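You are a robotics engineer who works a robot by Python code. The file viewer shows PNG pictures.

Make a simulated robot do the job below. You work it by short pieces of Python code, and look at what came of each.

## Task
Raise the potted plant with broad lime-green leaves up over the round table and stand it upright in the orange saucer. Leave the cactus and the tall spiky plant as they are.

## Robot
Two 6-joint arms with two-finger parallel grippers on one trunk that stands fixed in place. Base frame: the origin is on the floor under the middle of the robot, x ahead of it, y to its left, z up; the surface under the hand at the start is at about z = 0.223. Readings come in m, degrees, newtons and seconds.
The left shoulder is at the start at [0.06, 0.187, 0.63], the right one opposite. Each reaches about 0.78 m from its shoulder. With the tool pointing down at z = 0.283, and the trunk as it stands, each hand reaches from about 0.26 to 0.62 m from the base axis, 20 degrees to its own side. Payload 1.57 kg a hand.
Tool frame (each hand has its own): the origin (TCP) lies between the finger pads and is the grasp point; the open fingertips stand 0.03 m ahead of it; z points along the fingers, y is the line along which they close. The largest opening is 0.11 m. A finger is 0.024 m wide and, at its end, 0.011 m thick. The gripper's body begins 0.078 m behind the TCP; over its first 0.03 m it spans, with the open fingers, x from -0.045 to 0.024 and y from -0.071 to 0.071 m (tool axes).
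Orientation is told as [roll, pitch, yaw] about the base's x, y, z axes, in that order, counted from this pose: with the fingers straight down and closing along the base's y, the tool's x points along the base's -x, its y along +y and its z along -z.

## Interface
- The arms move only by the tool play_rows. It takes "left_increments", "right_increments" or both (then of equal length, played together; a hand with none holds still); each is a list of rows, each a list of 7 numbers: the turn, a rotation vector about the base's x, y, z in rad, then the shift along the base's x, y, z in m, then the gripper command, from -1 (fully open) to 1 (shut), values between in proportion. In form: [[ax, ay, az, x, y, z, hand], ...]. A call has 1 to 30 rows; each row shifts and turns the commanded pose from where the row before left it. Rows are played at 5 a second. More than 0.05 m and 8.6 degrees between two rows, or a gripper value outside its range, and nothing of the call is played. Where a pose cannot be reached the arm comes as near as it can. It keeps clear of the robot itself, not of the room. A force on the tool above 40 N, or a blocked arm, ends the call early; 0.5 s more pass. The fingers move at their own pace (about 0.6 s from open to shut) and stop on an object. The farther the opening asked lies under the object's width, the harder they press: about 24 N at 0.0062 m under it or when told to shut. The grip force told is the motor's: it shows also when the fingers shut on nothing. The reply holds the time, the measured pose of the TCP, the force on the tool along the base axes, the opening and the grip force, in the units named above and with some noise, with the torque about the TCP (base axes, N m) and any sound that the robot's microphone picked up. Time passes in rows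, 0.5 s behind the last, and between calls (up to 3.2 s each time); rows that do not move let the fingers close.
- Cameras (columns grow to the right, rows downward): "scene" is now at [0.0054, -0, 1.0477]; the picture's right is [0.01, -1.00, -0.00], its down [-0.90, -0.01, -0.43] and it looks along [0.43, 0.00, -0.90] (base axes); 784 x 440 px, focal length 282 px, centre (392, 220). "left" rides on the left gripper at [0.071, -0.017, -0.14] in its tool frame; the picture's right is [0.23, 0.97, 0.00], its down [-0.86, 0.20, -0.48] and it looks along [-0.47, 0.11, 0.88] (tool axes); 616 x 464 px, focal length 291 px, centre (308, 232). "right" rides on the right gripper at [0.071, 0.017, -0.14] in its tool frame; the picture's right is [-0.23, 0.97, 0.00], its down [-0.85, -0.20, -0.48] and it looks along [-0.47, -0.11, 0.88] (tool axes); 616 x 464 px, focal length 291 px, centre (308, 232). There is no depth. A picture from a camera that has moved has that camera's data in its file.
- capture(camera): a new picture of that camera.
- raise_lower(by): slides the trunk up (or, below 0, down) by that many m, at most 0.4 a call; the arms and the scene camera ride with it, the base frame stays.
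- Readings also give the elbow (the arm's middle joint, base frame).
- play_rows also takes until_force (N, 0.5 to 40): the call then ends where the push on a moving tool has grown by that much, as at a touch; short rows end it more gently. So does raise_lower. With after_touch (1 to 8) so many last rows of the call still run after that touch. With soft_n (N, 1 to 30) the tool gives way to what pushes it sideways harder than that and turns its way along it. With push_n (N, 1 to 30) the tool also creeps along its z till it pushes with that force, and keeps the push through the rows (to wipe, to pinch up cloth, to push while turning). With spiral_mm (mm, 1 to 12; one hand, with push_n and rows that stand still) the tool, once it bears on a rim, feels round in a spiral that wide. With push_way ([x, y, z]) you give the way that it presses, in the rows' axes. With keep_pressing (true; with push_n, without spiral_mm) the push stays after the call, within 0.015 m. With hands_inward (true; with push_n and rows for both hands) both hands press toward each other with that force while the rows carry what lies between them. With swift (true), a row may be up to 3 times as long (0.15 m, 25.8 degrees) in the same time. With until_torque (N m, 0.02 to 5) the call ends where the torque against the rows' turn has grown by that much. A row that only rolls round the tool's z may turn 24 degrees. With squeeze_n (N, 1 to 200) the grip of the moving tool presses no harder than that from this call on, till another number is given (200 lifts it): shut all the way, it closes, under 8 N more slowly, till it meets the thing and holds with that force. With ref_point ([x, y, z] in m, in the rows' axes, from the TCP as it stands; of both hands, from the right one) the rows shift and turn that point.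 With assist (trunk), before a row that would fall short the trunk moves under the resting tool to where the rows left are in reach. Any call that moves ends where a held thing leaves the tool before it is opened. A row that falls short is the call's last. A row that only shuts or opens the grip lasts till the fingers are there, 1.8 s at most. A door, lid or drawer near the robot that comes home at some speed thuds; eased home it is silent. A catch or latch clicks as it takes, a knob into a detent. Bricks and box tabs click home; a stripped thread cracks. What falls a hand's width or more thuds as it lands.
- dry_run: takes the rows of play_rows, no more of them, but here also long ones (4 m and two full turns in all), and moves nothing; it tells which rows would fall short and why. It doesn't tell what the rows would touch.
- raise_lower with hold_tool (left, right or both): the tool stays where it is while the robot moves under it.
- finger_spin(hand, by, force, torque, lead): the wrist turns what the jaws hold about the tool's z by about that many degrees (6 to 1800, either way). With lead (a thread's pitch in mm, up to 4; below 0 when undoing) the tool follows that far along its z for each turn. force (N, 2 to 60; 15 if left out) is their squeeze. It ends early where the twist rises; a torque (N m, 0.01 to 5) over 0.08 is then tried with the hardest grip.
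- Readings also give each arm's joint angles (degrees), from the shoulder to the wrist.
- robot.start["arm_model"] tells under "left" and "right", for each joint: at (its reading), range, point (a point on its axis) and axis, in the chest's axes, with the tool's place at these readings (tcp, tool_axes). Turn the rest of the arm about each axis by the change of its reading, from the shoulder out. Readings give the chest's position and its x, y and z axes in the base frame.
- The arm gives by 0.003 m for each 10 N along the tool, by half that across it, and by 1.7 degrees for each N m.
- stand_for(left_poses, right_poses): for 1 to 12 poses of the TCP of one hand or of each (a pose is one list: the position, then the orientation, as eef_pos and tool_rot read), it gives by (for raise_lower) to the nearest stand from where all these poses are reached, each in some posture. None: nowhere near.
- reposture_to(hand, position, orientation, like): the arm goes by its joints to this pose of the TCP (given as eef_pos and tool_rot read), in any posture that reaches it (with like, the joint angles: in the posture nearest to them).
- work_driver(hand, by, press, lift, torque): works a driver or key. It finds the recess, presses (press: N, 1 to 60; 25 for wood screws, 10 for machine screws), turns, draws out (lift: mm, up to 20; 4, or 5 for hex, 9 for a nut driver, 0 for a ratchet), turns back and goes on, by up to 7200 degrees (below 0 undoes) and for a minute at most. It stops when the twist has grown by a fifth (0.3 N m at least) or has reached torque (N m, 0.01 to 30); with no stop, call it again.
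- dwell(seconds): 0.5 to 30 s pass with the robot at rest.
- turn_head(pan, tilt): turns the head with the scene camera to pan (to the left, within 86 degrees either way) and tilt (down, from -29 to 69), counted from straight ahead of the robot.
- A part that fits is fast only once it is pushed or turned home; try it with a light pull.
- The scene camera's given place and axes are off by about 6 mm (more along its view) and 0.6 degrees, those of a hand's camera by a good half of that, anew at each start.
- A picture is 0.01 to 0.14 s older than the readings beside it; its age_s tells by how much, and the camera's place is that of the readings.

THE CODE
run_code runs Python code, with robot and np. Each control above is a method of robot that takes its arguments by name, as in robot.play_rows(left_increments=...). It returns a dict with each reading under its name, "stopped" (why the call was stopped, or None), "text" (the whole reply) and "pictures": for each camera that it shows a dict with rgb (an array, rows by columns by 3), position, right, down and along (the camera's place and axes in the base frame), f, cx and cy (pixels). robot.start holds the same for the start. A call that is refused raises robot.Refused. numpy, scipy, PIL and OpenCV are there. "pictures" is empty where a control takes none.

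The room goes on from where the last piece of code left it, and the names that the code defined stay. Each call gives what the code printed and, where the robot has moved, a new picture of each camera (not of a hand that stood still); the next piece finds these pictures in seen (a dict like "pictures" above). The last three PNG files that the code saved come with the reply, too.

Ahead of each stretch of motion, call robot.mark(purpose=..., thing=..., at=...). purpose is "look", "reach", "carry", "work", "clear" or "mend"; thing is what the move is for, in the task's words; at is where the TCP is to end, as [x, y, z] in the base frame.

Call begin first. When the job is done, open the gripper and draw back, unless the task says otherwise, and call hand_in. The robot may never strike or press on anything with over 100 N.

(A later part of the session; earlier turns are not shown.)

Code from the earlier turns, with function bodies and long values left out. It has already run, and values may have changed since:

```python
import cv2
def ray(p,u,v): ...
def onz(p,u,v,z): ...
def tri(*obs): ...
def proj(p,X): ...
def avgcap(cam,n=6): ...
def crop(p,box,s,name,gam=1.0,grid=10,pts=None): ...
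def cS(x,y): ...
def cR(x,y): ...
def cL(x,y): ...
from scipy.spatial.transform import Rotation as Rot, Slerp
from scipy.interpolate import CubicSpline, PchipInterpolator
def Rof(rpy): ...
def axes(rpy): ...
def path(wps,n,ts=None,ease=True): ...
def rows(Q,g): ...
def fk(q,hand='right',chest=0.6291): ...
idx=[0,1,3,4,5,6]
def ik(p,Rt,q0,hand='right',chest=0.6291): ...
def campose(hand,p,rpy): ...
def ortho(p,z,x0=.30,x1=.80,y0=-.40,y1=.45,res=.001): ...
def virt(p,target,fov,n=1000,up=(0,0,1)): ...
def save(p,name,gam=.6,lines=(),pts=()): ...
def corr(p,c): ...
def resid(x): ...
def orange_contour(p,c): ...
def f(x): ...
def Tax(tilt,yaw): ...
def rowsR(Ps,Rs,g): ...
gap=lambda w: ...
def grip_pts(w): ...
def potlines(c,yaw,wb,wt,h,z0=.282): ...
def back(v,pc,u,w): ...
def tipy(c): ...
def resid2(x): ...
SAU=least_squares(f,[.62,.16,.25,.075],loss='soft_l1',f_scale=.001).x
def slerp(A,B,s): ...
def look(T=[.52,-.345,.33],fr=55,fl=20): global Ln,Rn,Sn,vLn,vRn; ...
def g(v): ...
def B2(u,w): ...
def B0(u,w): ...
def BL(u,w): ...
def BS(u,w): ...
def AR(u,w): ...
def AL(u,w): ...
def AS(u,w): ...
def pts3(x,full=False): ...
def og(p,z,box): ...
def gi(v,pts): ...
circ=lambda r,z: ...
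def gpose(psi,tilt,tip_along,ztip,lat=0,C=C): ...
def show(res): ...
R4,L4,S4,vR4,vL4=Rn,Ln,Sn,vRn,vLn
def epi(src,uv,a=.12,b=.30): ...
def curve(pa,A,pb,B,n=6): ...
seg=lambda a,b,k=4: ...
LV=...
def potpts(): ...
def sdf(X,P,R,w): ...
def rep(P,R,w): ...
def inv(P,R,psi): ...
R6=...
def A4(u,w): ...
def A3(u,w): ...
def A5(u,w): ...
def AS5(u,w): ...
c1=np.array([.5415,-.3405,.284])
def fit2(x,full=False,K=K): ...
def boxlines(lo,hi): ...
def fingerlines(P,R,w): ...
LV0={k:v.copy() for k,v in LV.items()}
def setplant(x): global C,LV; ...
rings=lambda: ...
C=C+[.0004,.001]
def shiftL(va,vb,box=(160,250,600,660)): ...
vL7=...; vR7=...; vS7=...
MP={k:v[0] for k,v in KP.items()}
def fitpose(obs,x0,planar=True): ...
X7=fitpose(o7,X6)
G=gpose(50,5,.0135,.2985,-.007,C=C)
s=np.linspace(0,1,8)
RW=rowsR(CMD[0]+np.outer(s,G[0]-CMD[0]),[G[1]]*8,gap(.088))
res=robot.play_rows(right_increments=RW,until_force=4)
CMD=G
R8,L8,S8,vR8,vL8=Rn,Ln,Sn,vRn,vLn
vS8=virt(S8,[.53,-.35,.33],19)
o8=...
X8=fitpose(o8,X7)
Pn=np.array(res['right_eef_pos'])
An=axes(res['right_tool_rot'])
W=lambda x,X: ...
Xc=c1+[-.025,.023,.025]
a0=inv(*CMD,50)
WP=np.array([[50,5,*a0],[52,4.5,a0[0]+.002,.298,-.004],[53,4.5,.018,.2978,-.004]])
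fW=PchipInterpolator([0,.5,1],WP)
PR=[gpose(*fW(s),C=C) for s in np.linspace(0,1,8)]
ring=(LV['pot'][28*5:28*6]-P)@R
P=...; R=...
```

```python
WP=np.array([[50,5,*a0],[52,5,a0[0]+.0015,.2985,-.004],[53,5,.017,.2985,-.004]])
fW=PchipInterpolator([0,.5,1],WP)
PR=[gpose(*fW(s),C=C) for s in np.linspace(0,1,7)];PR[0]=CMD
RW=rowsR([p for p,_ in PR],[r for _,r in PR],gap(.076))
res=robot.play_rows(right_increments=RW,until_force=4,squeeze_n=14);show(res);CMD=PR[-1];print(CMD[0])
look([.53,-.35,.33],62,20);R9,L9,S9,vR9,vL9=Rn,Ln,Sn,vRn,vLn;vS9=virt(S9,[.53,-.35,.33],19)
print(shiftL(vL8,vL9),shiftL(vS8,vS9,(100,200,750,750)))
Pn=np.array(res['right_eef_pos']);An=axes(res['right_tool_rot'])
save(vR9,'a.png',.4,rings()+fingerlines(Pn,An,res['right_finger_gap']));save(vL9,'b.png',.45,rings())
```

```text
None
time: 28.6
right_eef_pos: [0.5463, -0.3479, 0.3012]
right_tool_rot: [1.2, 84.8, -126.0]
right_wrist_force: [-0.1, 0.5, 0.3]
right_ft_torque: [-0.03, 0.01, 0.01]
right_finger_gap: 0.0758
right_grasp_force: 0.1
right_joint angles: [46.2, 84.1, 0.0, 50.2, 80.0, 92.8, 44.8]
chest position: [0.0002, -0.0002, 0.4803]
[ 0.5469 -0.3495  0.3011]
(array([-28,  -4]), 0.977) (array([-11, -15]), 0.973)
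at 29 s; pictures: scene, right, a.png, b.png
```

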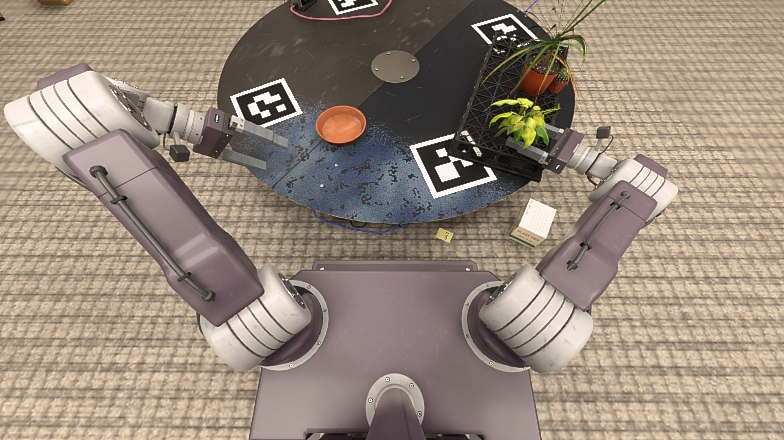

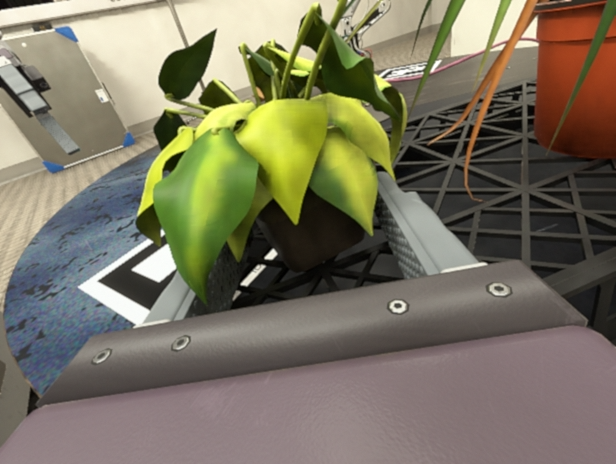

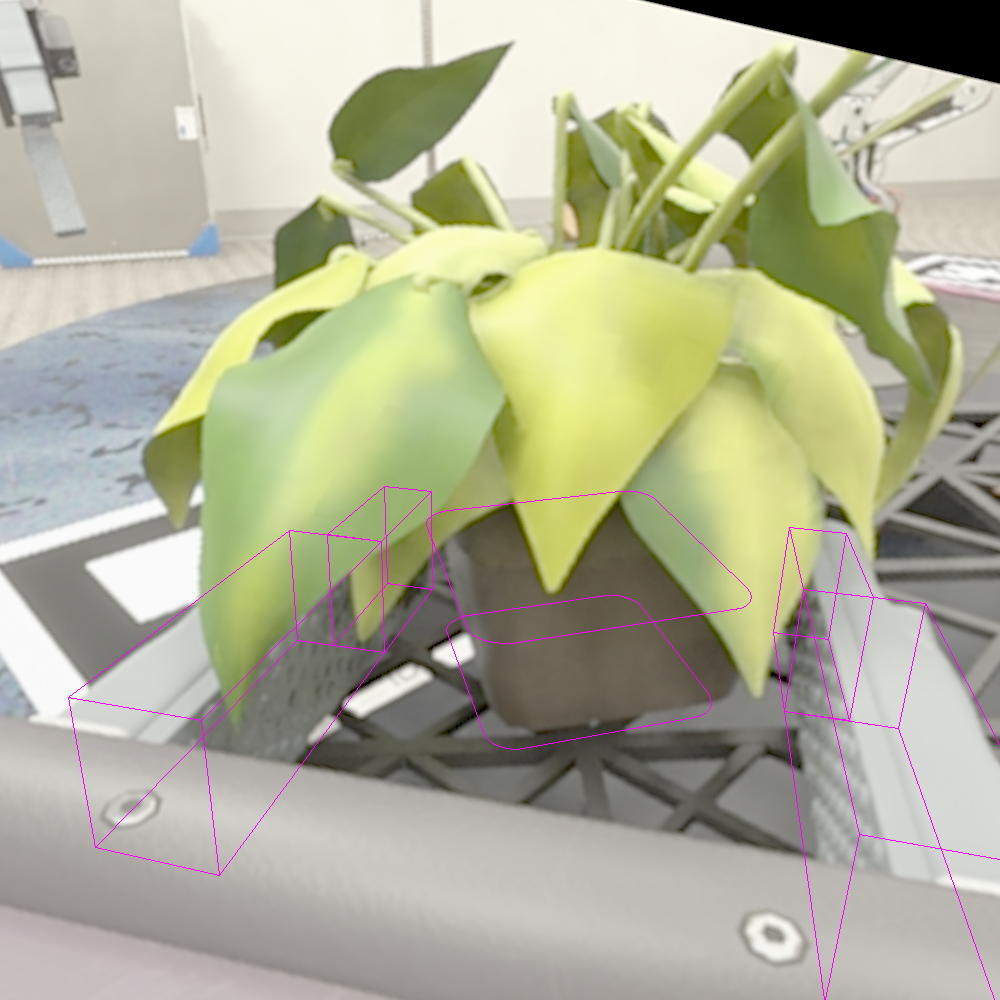

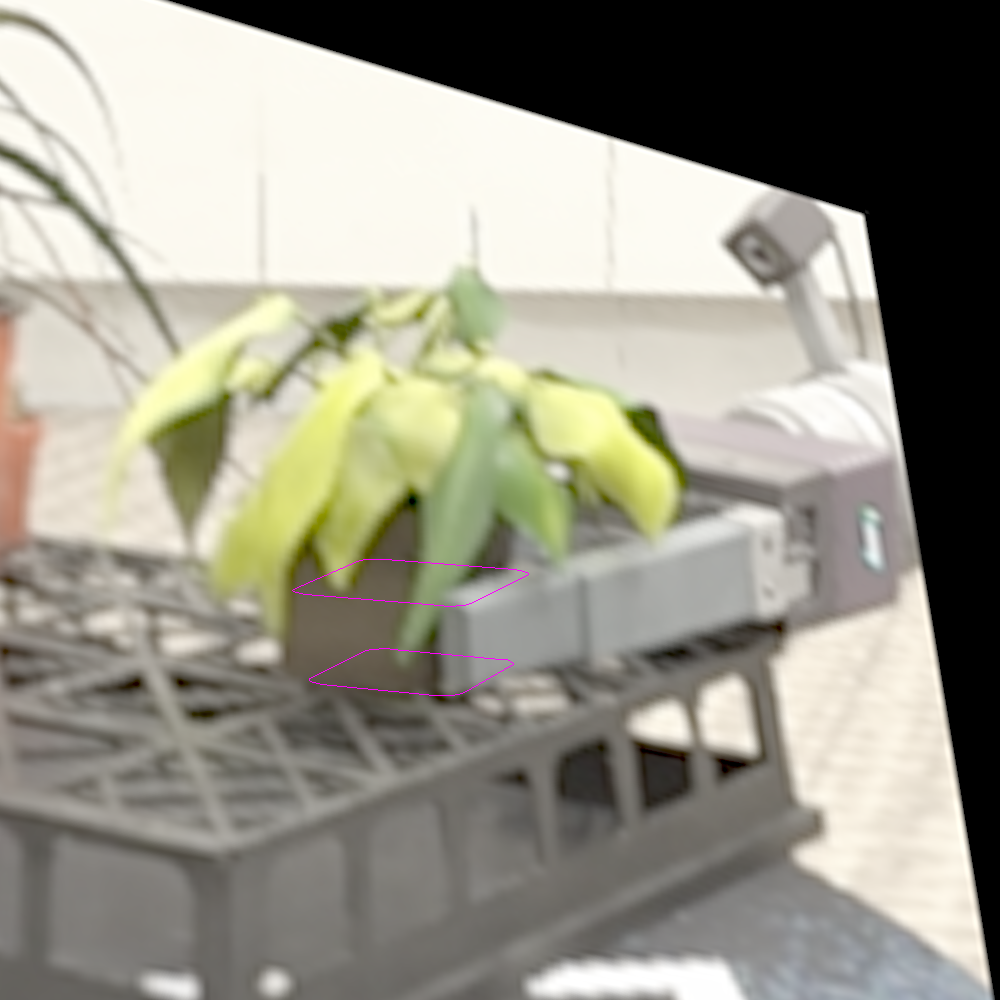

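```python
o9=[('lime',vR9,178,528),('gr',vR9,237,726),('d',vR9,552,594),('e',vR9,757,698),('f',vR9,872,562),('dark',vR9,932,398),('glbase',vR9,323,201),('stalk',vR9,785,49),('up',vR9,514,43),('grbase',vR9,423,281),('lowr',vR9,366,640),
('lime',vL9,653,540),('leaf2',vL9,275,648),('lowl',vL9,337,592),('gl',vL9,403,665),('gm',vL9,560,565)]
X9=fitpose(o9,X8);X9f=fitpose(o9,X8,False)
def toolrep(x,P,A):
    ring=(np.array([W(x,p) for p in LV0['pot'][28*5:28*6]])-P)@A
    print('left corner',ring[ring[:,1].argmin()],'right corner',ring[ring[:,1].argmax()],'centre',ring.mean(0))
    for k in ('lime','gm','gr','lowr','e'): print(k,((W(x,MP[k])-P)@A).round(4))
toolrep(X9f,Pn,An)
```

```text
[0.0162 0.0034 0.    ] [  0.       0.     -14.6943] rms px 1.11
[ 0.0154  0.003  -0.0003] [ -0.4129   0.4966 -14.4449] rms px 1.04
left corner [ 0.0098 -0.0306  0.0241] right corner [0.0079 0.0338 0.005 ] centre [0.0089 0.0016 0.0146]
lime [ 0.0198 -0.0651 -0.0221]
gm [ 0.0178 -0.0599  0.0024]
gr [ 0.018  -0.0284 -0.0677]
lowr [ 0.0133 -0.0244 -0.0401]
e [ 0.0136  0.0285 -0.0387]
at 29 s; pictures: none, as the robot has not moved
```

```python
res=robot.play_rows(right_increments=[[0,0,0,0,0,0,1]]*2,squeeze_n=14);show(res)
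look([.53,-.35,.33],62,20);R10,L10,S10,vR10,vL10=Rn,Ln,Sn,vRn,vLn
print(shiftL(vL9,vL10))
Pn=np.array(res['right_eef_pos']);An=axes(res['right_tool_rot'])
save(vR10,'a.png',.4);save(vL10,'b.png',.45)
```

```text
None
time: 29.6
right_eef_pos: [0.5461, -0.3482, 0.3011]
right_tool_rot: [0.6, 84.9, -126.6]
right_wrist_force: [0.6, 0.1, 0.7]
right_ft_torque: [-0.03, -0.06, -0.03]
right_finger_gap: 0.0721
right_grasp_force: 13.8
right_joint angles: [46.3, 84.1, 0.0, 50.2, 80.0, 92.8, 44.8]
chest position: [0.0002, -0.0002, 0.4803]
(array([5, 0]), 0.997)
at 30 s; pictures: scene, right, a.png, b.png
```

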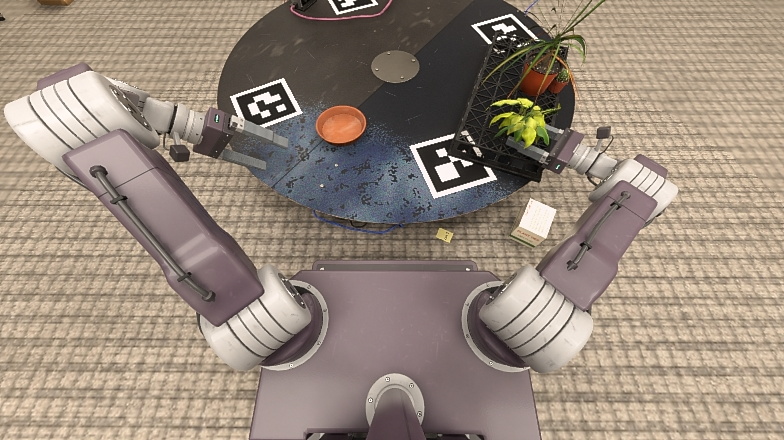

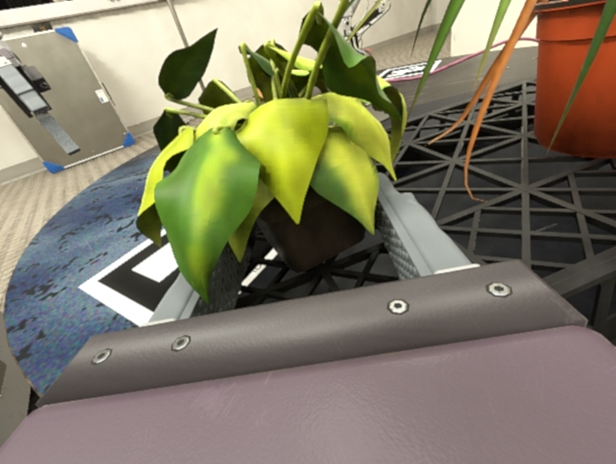

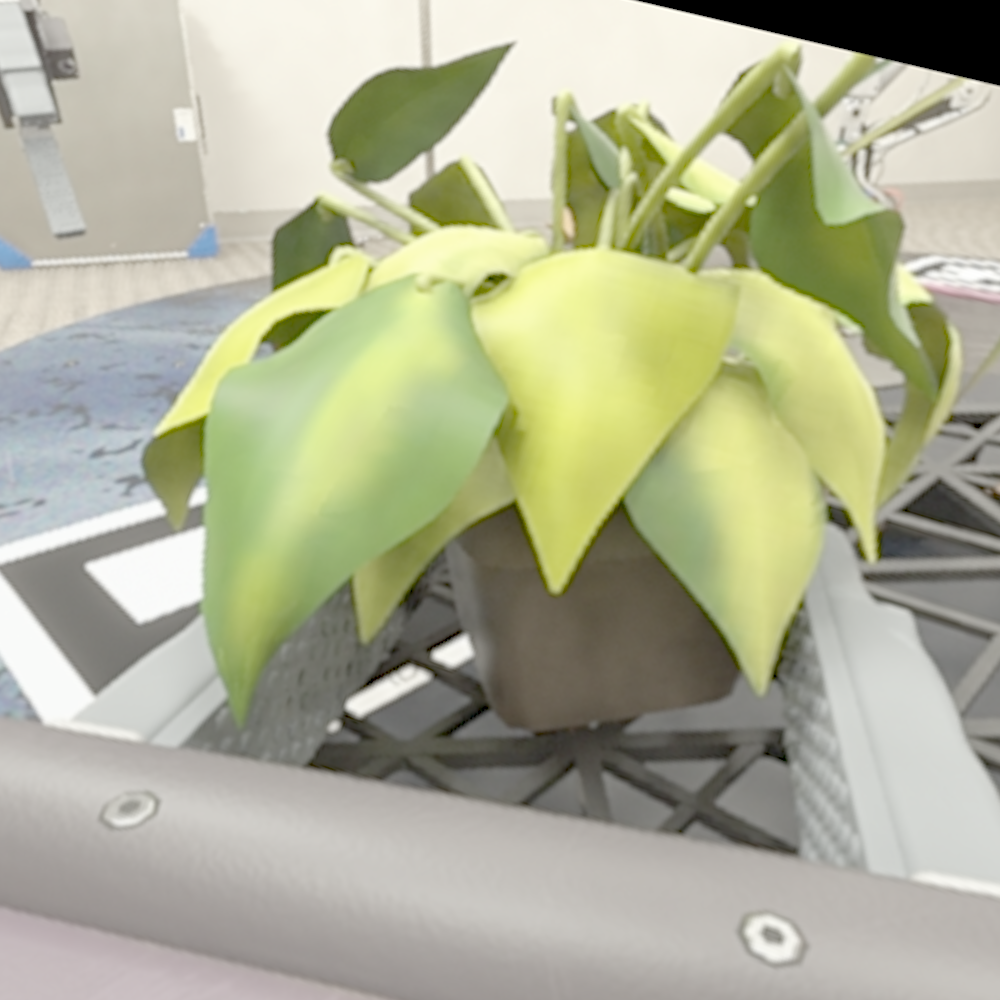

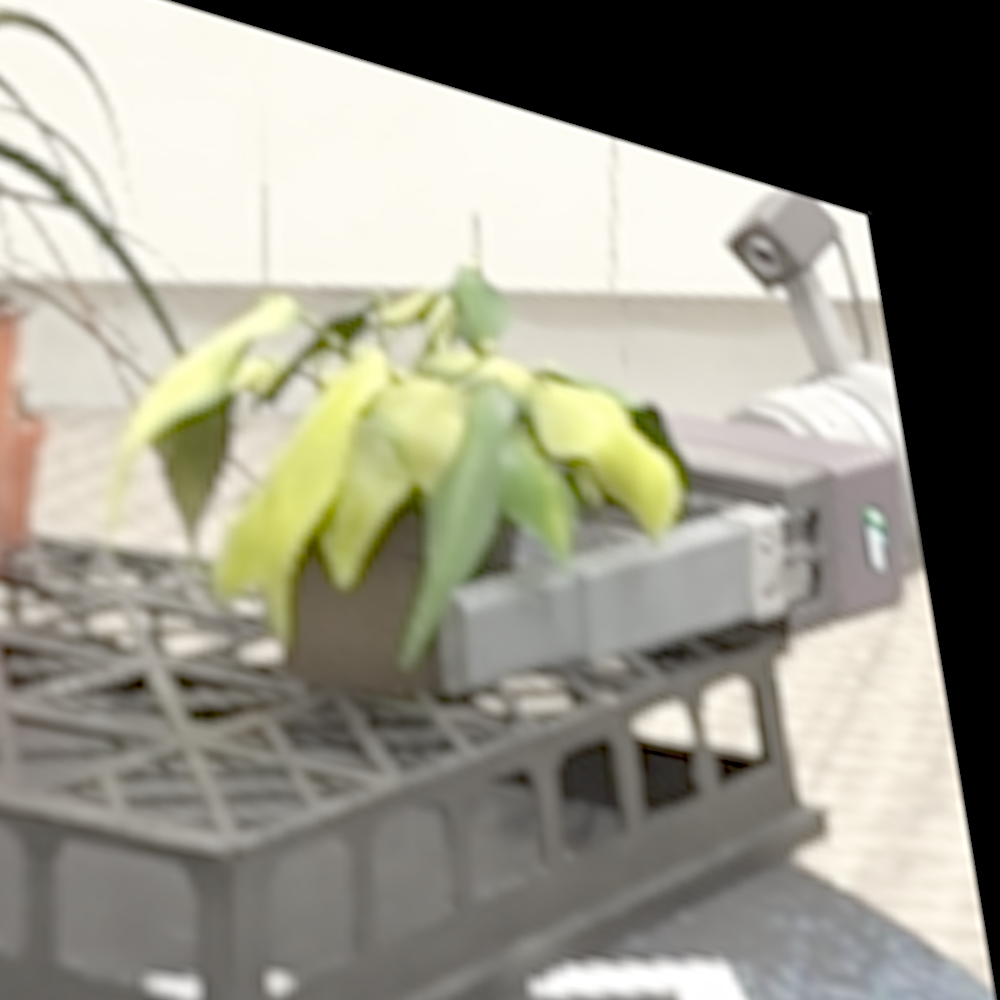

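```python
Tt=[.62,-.32,.40]
wS=virt(S10,Tt,28);wL=virt(L10,Tt,26);wR=virt(R6,[.63,-.32,.35],60)
save(wS,'a.png',.6);save(wL,'b.png',1.1);save(wR,'c.png',.6)
```

```text
at 30 s; pictures: a.png, b.png, c.png
```

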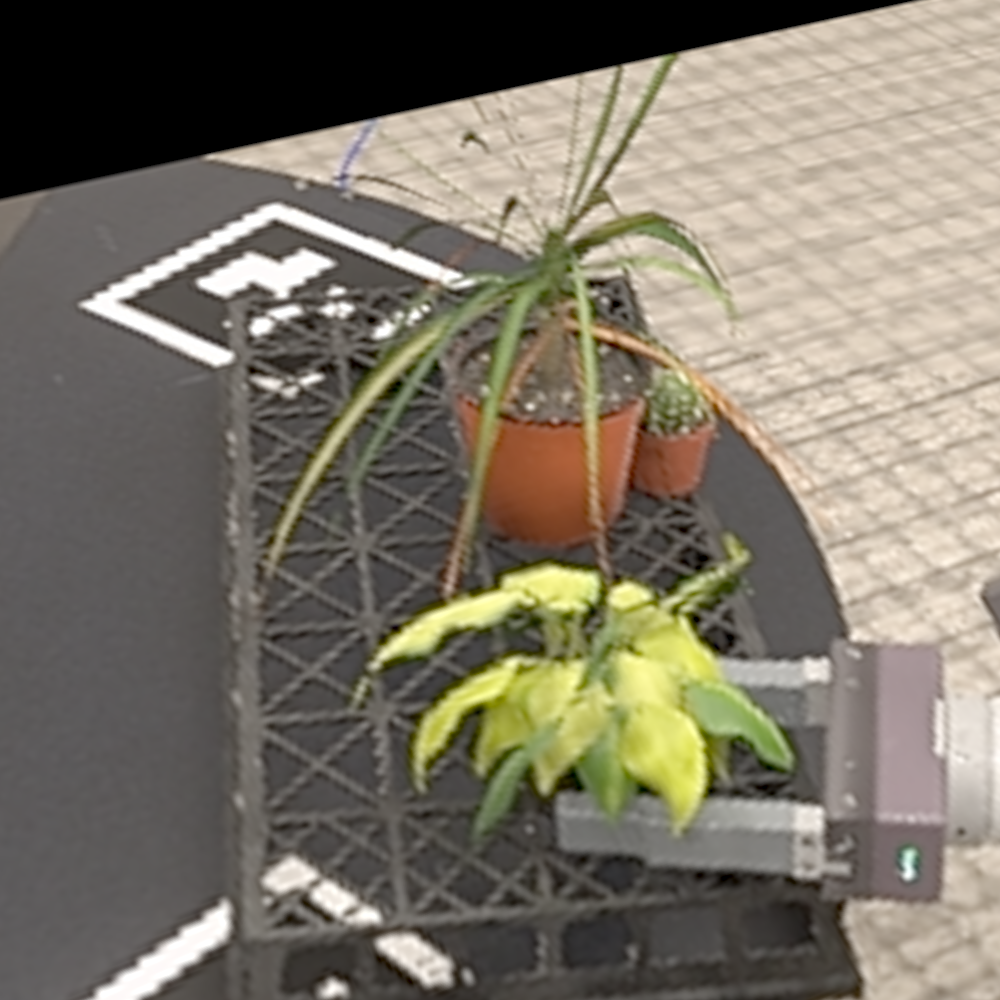

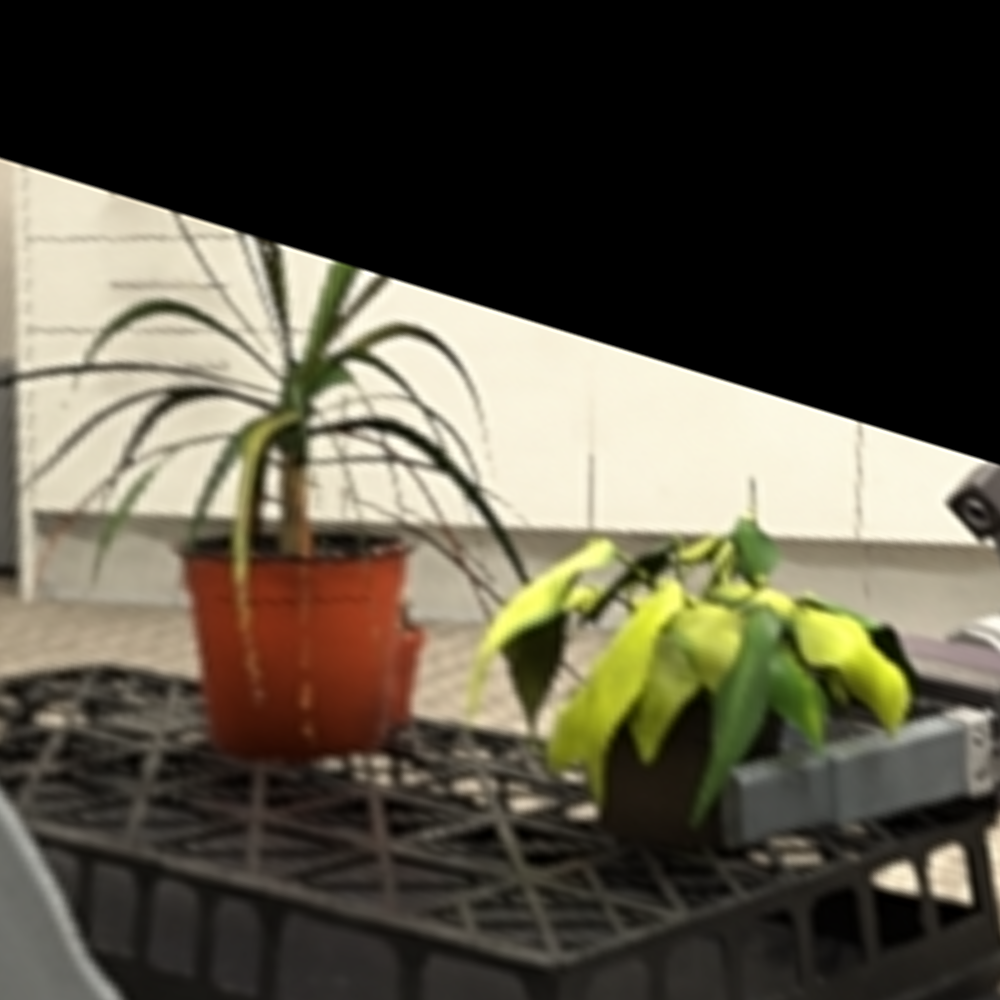

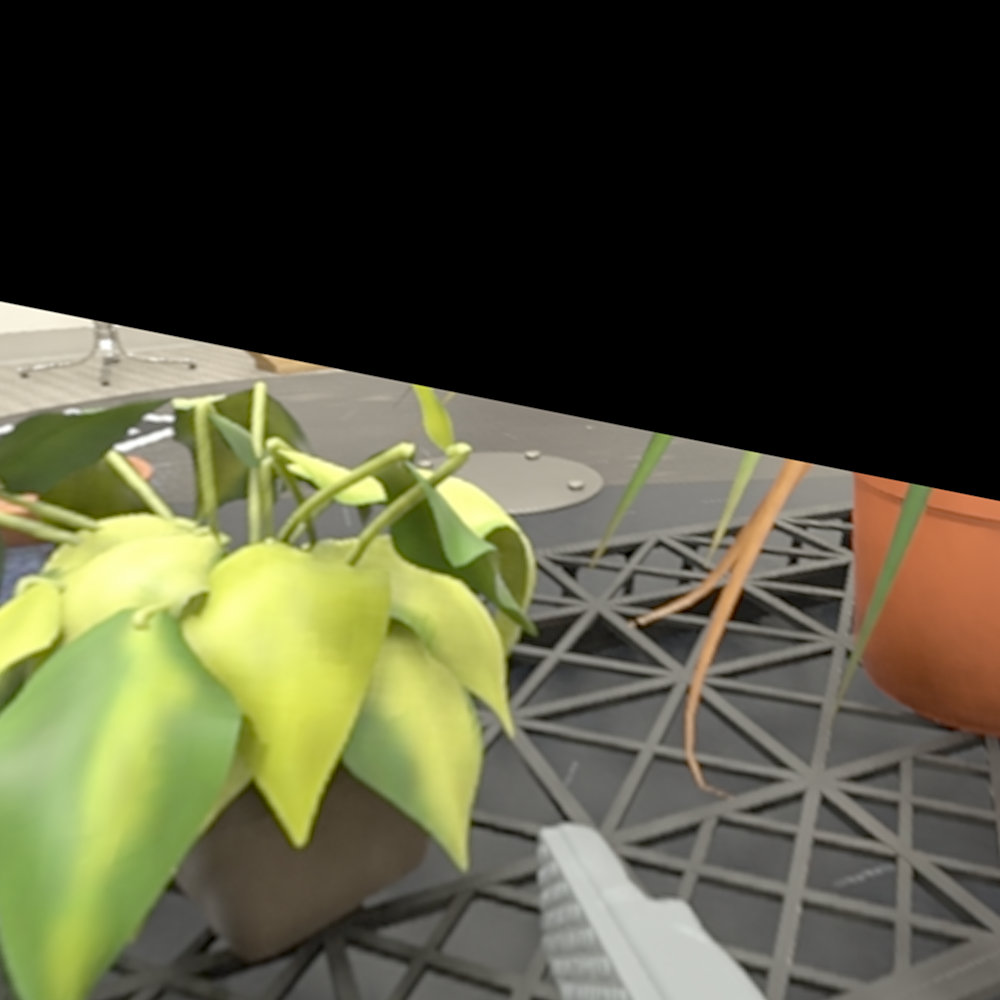

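```python
print(tri((wR,592,565),(vR4,770,345)),tri((wR,708,565),(vR4,895,345)),tri((wS,265,595),(wL,258,700)))
P0_,RG=CMD
s=np.linspace(0,1,8);s=3*s**2-2*s**3
Ps=P0_+np.outer(s,[0,0,.03])+np.outer(s**2,[-.022,.002,0])
robot.mark(purpose='carry',thing='potted plant with broad lime-green leaves',at=[.63,.157,.255])
res=robot.play_rows(right_increments=rowsR(Ps,[RG]*8,1),squeeze_n=16);show(res);CMD=(Ps[-1],RG)
look([.53,-.35,.35],62,20);R11,L11,S11,vL11=Rn,Ln,Sn,vLn
def inhand(a,b):
    ga,gb=[cv2.cvtColor(np.asarray(x['rgb']).astype('uint8'),cv2.COLOR_RGB2GRAY) for x in (a,b)]
    p=np.array([[298,218],[372,228],[240,125],[215,130],[327,118],[240,255]],'float32')
    q,st,_=cv2.calcOpticalFlowPyrLK(ga,gb,p,None,winSize=(17,17));return (q-p).round(1).tolist()
print(inhand(R10,R11));save(vL11,'b.png',.45)
```

```text
(array([ 0.6325, -0.3511,  0.341 ]), [0.0026, 0.0026]) (array([ 0.6291, -0.3888,  0.3519]), [0.0016, 0.0016]) (array([ 0.6726, -0.2323,  0.3419]), [0.0025, 0.0025])
None
time: 31.3
right_eef_pos: [0.5238, -0.3467, 0.3316]
right_tool_rot: [0.0, 84.9, -127.2]
right_wrist_force: [-0.3, -1.4, -0.9]
right_ft_torque: [-0.04, 0.02, -0.02]
right_finger_gap: 0.0721
right_grasp_force: 13.4
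right_joint angles: [48.1, 74.7, 0.0, 64.5, 78.5, 93.0, 39.9]
chest position: [0.0002, -0.0002, 0.4803]
[[0.10000000149011612, 0.10000000149011612], [0.10000000149011612, 0.30000001192092896], [-0.10000000149011612, -0.10000000149011612], [0.10000000149011612, -0.10000000149011612], [0.10000000149011612, 0.4000000059604645], [15.899999618530273, 40.29999923706055]]
at 31 s; pictures: scene, right, b.png
```

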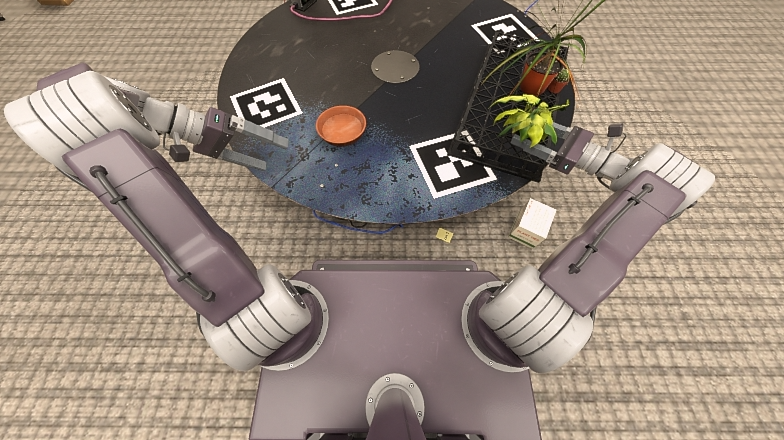

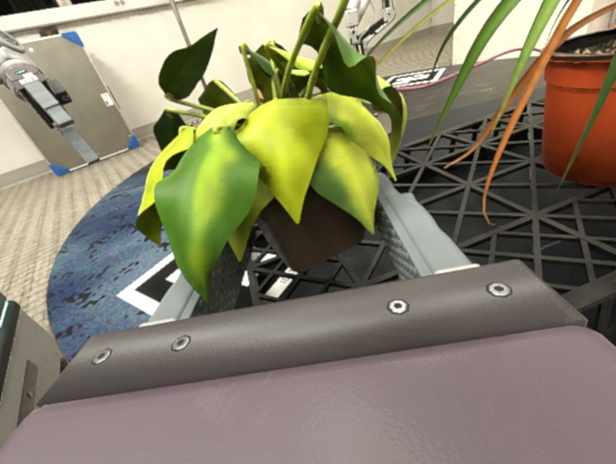

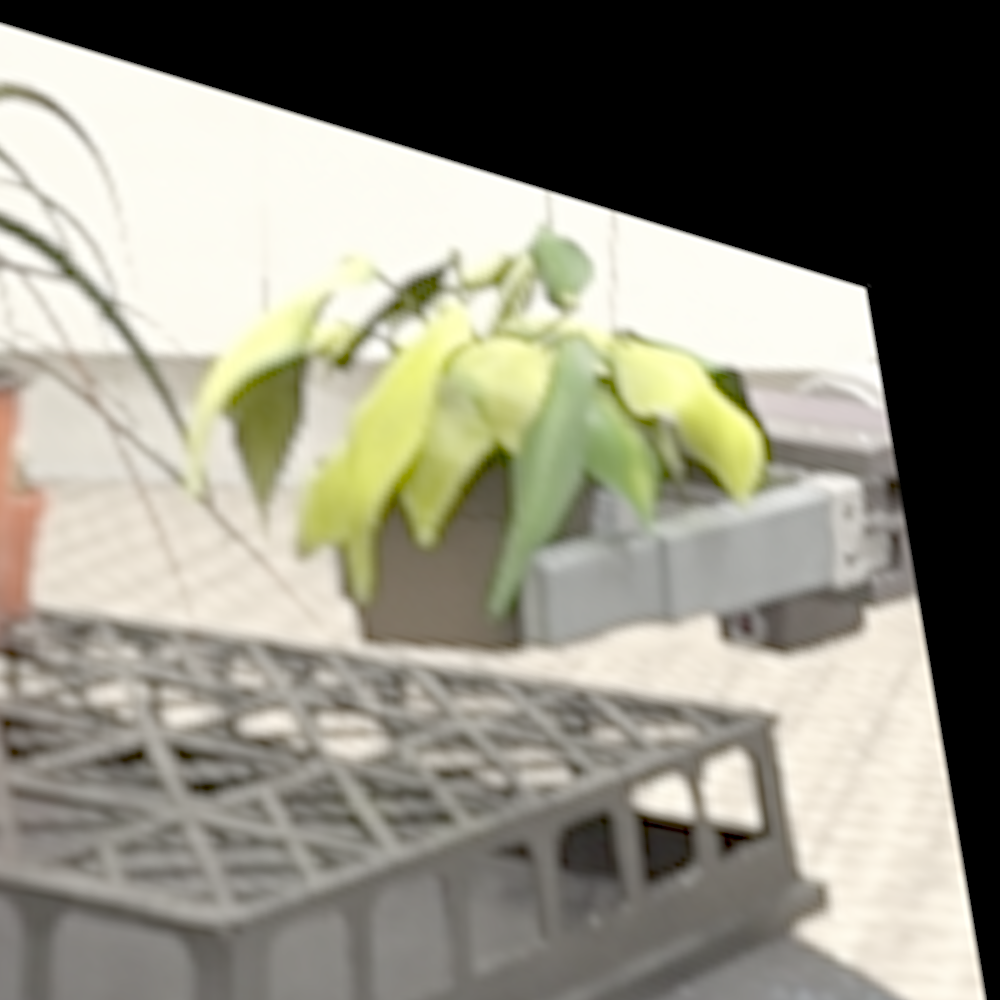

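```python
Pg=np.array([0.5461,-0.3482,0.3011]);Ag=axes([0.6,84.9,-126.6])
Rz=Rot.from_euler('z',3-14.2,degrees=True).as_matrix()
cb=c1+X9f[:3]*[1,1,0]+[0,.0005,0]
corn=(np.array([Rz@[sx*.0225,sy*.0225,0] for sx in (1,-1) for sy in (1,-1)])+cb-Pg)@Ag;print(corn)
def saupts():
    prof=[(.061,.229),(.066,.24),(.071,.251),(.074,.2535),(.077,.251)]
    return np.array([[SAU[0]+r*np.cos(a),SAU[1]+r*np.sin(a),z] for r,z in prof for a in np.linspace(0,2*np.pi,240)])
SP=saupts()
def place(psi,tilt,d,lat,zf=.229,roll=0):
    R=Tax(tilt,psi)@Rot.from_euler('z',roll,degrees=True).as_matrix();u=np.array([np.cos(np.radians(psi)),np.sin(np.radians(psi))]);v=np.array([-u[1],u[0]])
    c=corn@R.T;return np.r_[SAU[:2]+d*u+lat*v-c.mean(0)[:2],zf-c[:,2].min()],R
for d in (.006,.012,.018):
    for t in (12,14,16,18,20):
        P,R=place(53,t,d,.002)
        print(d,t,'closed',round(1000*sdf(SP.copy(),P,R,.072),1),'open',round(1000*sdf(SP.copy(),P+.004*R[:,1],R,.082),1),'block',round(1000*((P+R@[-.045,0,-.078])[2]-.2245),1))
```

```text
[[-0.013   0.0122  0.0469]
 [-0.0166  0.0319  0.0066]
 [-0.0147 -0.0283  0.0272]
 [-0.0183 -0.0086 -0.0131]]
0.006 12 closed -4.9 open -5.1 block -0.8
0.006 14 closed -2.4 open -2.7 block 3.7
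0.006 16 closed -0.3 open -0.5 block 8.2
0.006 18 closed 2.3 open 1.8 block 12.7
0.006 20 closed 4.8 open 4.2 block 17.1
0.012 12 closed -3.9 open -4.1 block -0.8
0.012 14 closed -1.4 open -1.6 block 3.7
0.012 16 closed 1.3 open 0.7 block 8.2
0.012 18 closed 4.0 open 3.4 block 12.7
0.012 20 closed 6.4 open 6.0 block 17.1
0.018 12 closed -2.8 open -3.2 block -0.8
0.018 14 closed -1.5 open -1.5 block 3.7
0.018 16 closed -0.9 open -0.9 block 8.2
0.018 18 closed -0.2 open -0.2 block 12.7
0.018 20 closed 0.8 open 0.8 block 17.1
at 31 s; pictures: none, as the robot has not moved
```

```python
PL_,RPL=place(53,16.5,.011,.001);HOV=PL_+[0,0,.035]
wp=np.array([[*CMD[0],5],[.505,-.29,.385,5],[.52,-.15,.455,5],[.58,.04,.43,7],[HOV[0]-.007,HOV[1]-.018,.335,13],[*HOV,16.5]])
dd=np.r_[0,np.cumsum(np.linalg.norm(np.diff(wp[:,:3],axis=0),axis=1))];dd/=dd[-1]
s=np.linspace(0,1,29);s=.15*s+.85*(3*s**2-2*s**3)
Ps=CubicSpline(dd,wp[:,:3],bc_type='natural')(s);Rs=[Tax(t,53) for t in PchipInterpolator(dd,wp[:,3])(s)]
q=np.array(res['right_joint angles'])
for P,R in list(zip(Ps,Rs))[::2]:
    q,e=ik(P,R,q,chest=.4803);print(P.round(3),q[idx].round())
RW=rowsR(Ps,Rs,1);d=robot.dry_run(right_increments=RW+[[0,0,0,0,0,-.04,1]])['text'];print(d,max(np.linalg.norm(r[3:6]) for r in RW))
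if 'every row' in d:
    robot.mark(purpose='carry',thing='potted plant with broad lime-green leaves',at=[float(x) for x in PL_])
    res=robot.play_rows(right_increments=RW);show(res);CMD=(Ps[-1],Rs[-1]);print(CMD[0])
    look([.63,.155,.27],75,42);R12,L12,S12,vR12,vL12=Rn,Ln,Sn,vRn,vLn
    print(inhand(R10,R12))
    Pn=np.array(res['right_eef_pos']);An=axes(res['right_tool_rot'])
    pb=(corn@An.T+Pn)[[0,1,3,2,0]]
    Ls=[circ(.061,.229),circ(.074,.252),pb]
    save(vR12,'a.png',.7,Ls);save(vL12,'b.png',.7,Ls+fingerlines(Pn,An,.072))
```

```text
[ 0.525 -0.348  0.331] [48. 76. 63. 78. 93. 41.]
[ 0.52  -0.338  0.341] [47. 72. 69. 79. 93. 38.]
[ 0.513 -0.318  0.361] [47. 66. 79. 79. 91. 35.]
[ 0.505 -0.288  0.387] [44. 58. 91. 81. 90. 31.]
[ 0.503 -0.246  0.416] [ 40.  50. 102.  85.  87.  29.]
[ 0.51  -0.194  0.441] [ 33.  43. 110.  91.  84.  28.]
[ 0.524 -0.135  0.458] [ 24.  38. 114.  99.  79.  27.]
[ 0.541 -0.073  0.461] [ 13.  37. 115. 109.  74.  26.]
[ 0.561 -0.011  0.45 ] [  3.  39. 112. 118.  69.  25.]
[0.582 0.045 0.428] [ -6.  45. 105. 126.  64.  24.]
[0.602 0.092 0.398] [-12.  52.  96. 131.  58.  24.]
[0.617 0.126 0.364] [-17.  59.  87. 133.  53.  25.]
[0.626 0.147 0.33 ] [-19.  65.  79. 134.  49.  26.]
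[0.63  0.158 0.304] [-20.  70.  73. 133.  46.  27.]
[0.632 0.163 0.29 ] [-21.  72.  71. 133.  44.  28.]
every row is in reach 0.03275539347831312
None
time: 37.2
right_eef_pos: [0.6325, 0.1628, 0.2914]
right_tool_rot: [-0.9, 73.6, -127.6]
right_wrist_force: [0.1, 0.0, -0.7]
right_ft_torque: [-0.03, 0.04, -0.02]
right_finger_gap: 0.0721
right_grasp_force: 13.9
right_joint angles: [-20.7, 71.4, 0.0, 71.0, 132.2, 44.2, 28.3]
chest position: [0.0008, 0.0009, 0.4798]
[0.6315 0.1627 0.2898]
[[0.0, 0.8999999761581421], [-0.10000000149011612, 0.6000000238418579], [-0.10000000149011612, -0.30000001192092896], [0.20000000298023224, -0.20000000298023224], [0.20000000298023224, 1.7000000476837158], [6.699999809265137, 12.100000381469727]]
at 37 s; pictures: scene, right, a.png, b.png
```

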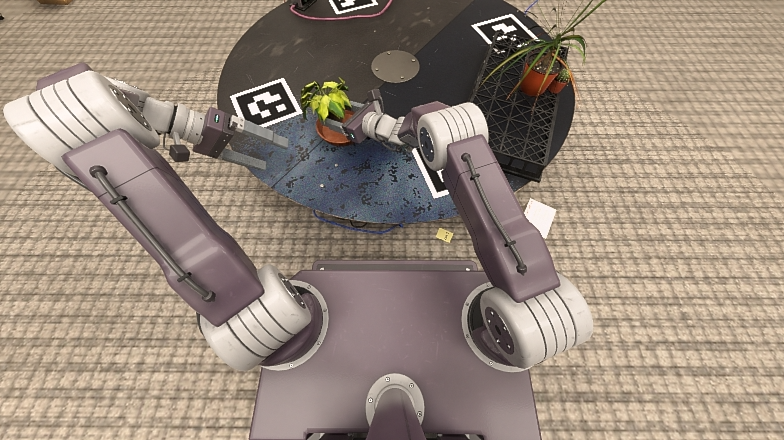

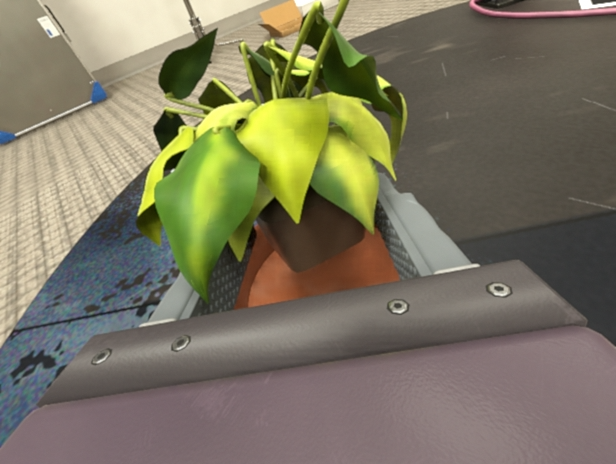

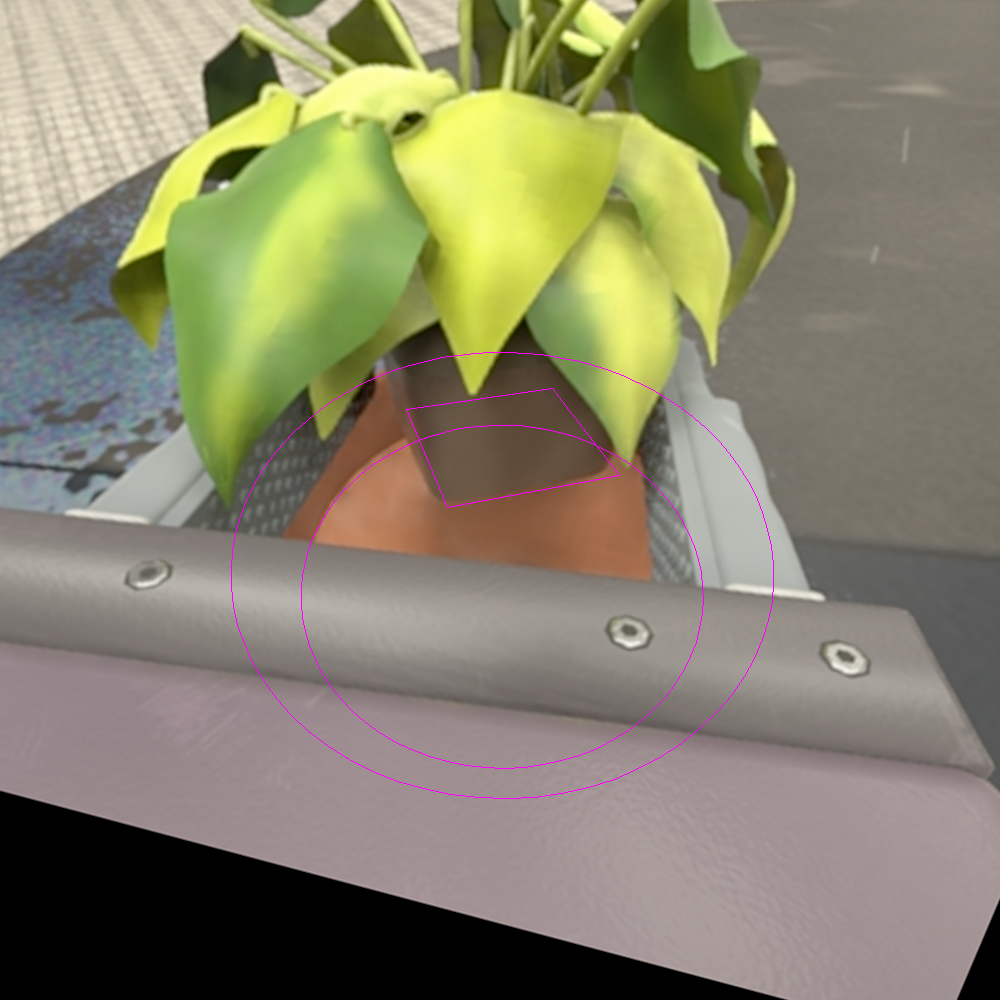

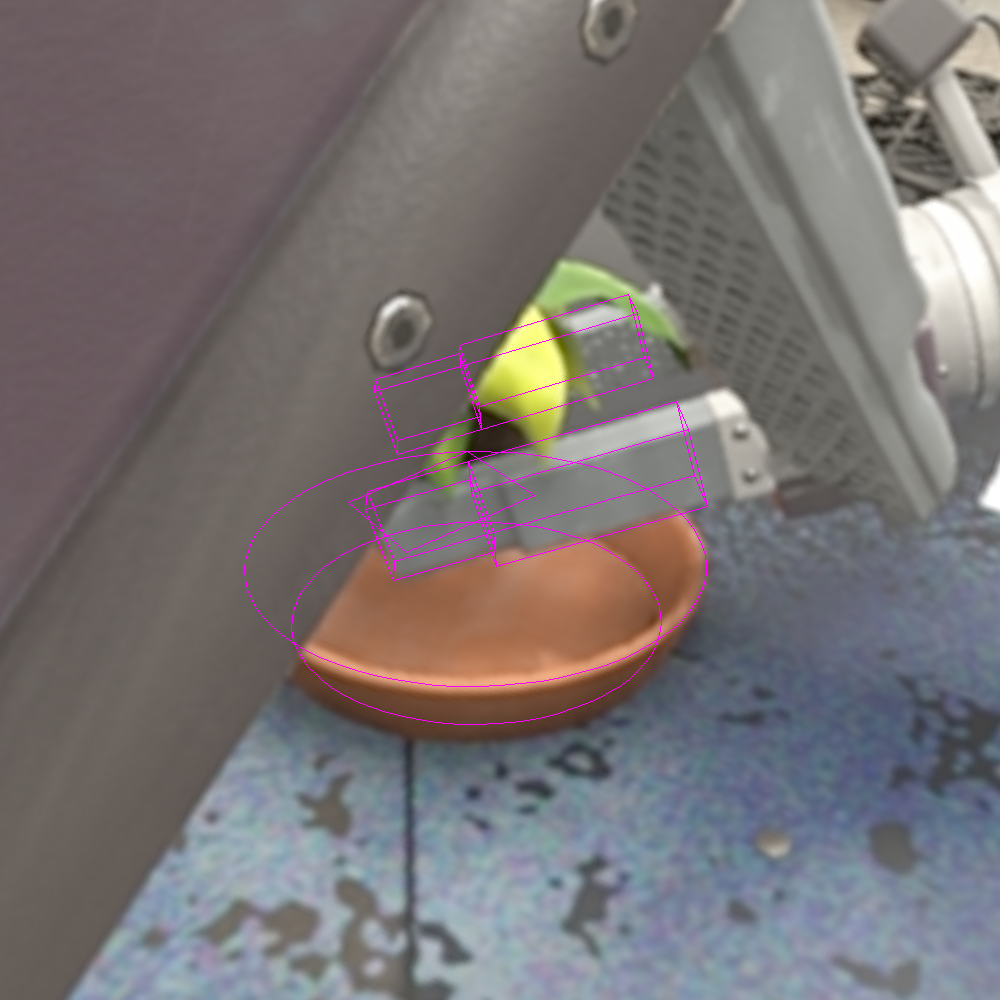

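```python
RW=[[0,0,0,-.0001,0,-.005,1]]*6+[[0,0,0,0,0,-.002,1]]*2+[[0,0,0,0,0,-.001,1]]*7
res=robot.play_rows(right_increments=RW,until_force=2.5);show(res);print(PL_);print([l for l in res['text'].split('\n') if 'sound' in l])
look([.63,.155,.27],75,42);R13,L13,S13,vR13,vL13=Rn,Ln,Sn,vRn,vLn
print(inhand(R12,R13))
Pn=np.array(res['right_eef_pos']);An=axes(res['right_tool_rot'])
pb=(corn@An.T+Pn)[[0,1,3,2,0]];print(pb,sdf(SP.copy(),Pn,An,.072))
Ls=[circ(.061,.229),circ(.074,.252)]
save(vR13,'a.png',.7,Ls+[pb]);save(vL13,'b.png',.7,Ls)
```

```text
stopped in row 10 (right hand): the force on the tool changed by as much as was asked; the commanded pose now lies on the row's line, as far along as the tool got
time: 39.6
right_eef_pos: [0.6304, 0.1632, 0.2579]
right_tool_rot: [-0.6, 73.9, -127.4]
right_wrist_force: [-0.4, 0.2, -0.1]
right_ft_torque: [0.02, -0.01, 0.01]
right_finger_gap: 0.0721
right_grasp_force: 13.7
right_joint angles: [-20.7, 77.2, 0.0, 67.0, 133.9, 45.8, 26.1]
chest position: [0.0006, 0.0008, 0.4798]
[0.6315 0.1627 0.2548]
[]
[[-0.0, 0.20000000298023224], [-0.10000000149011612, 0.20000000298023224], [-0.0, 0.30000001192092896], [-0.10000000149011612, 0.4000000059604645], [-0.30000001192092896, -0.30000001192092896], [-0.0, 0.10000000149011612]]
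[[0.6649 0.1891 0.2324]
 [0.6569 0.1455 0.24  ]
 [0.613  0.1542 0.2439]
 [0.621  0.1979 0.2363]
 [0.6649 0.1891 0.2324]] 0.004190966391728687
at 40 s; pictures: scene, right, a.png, b.png
```

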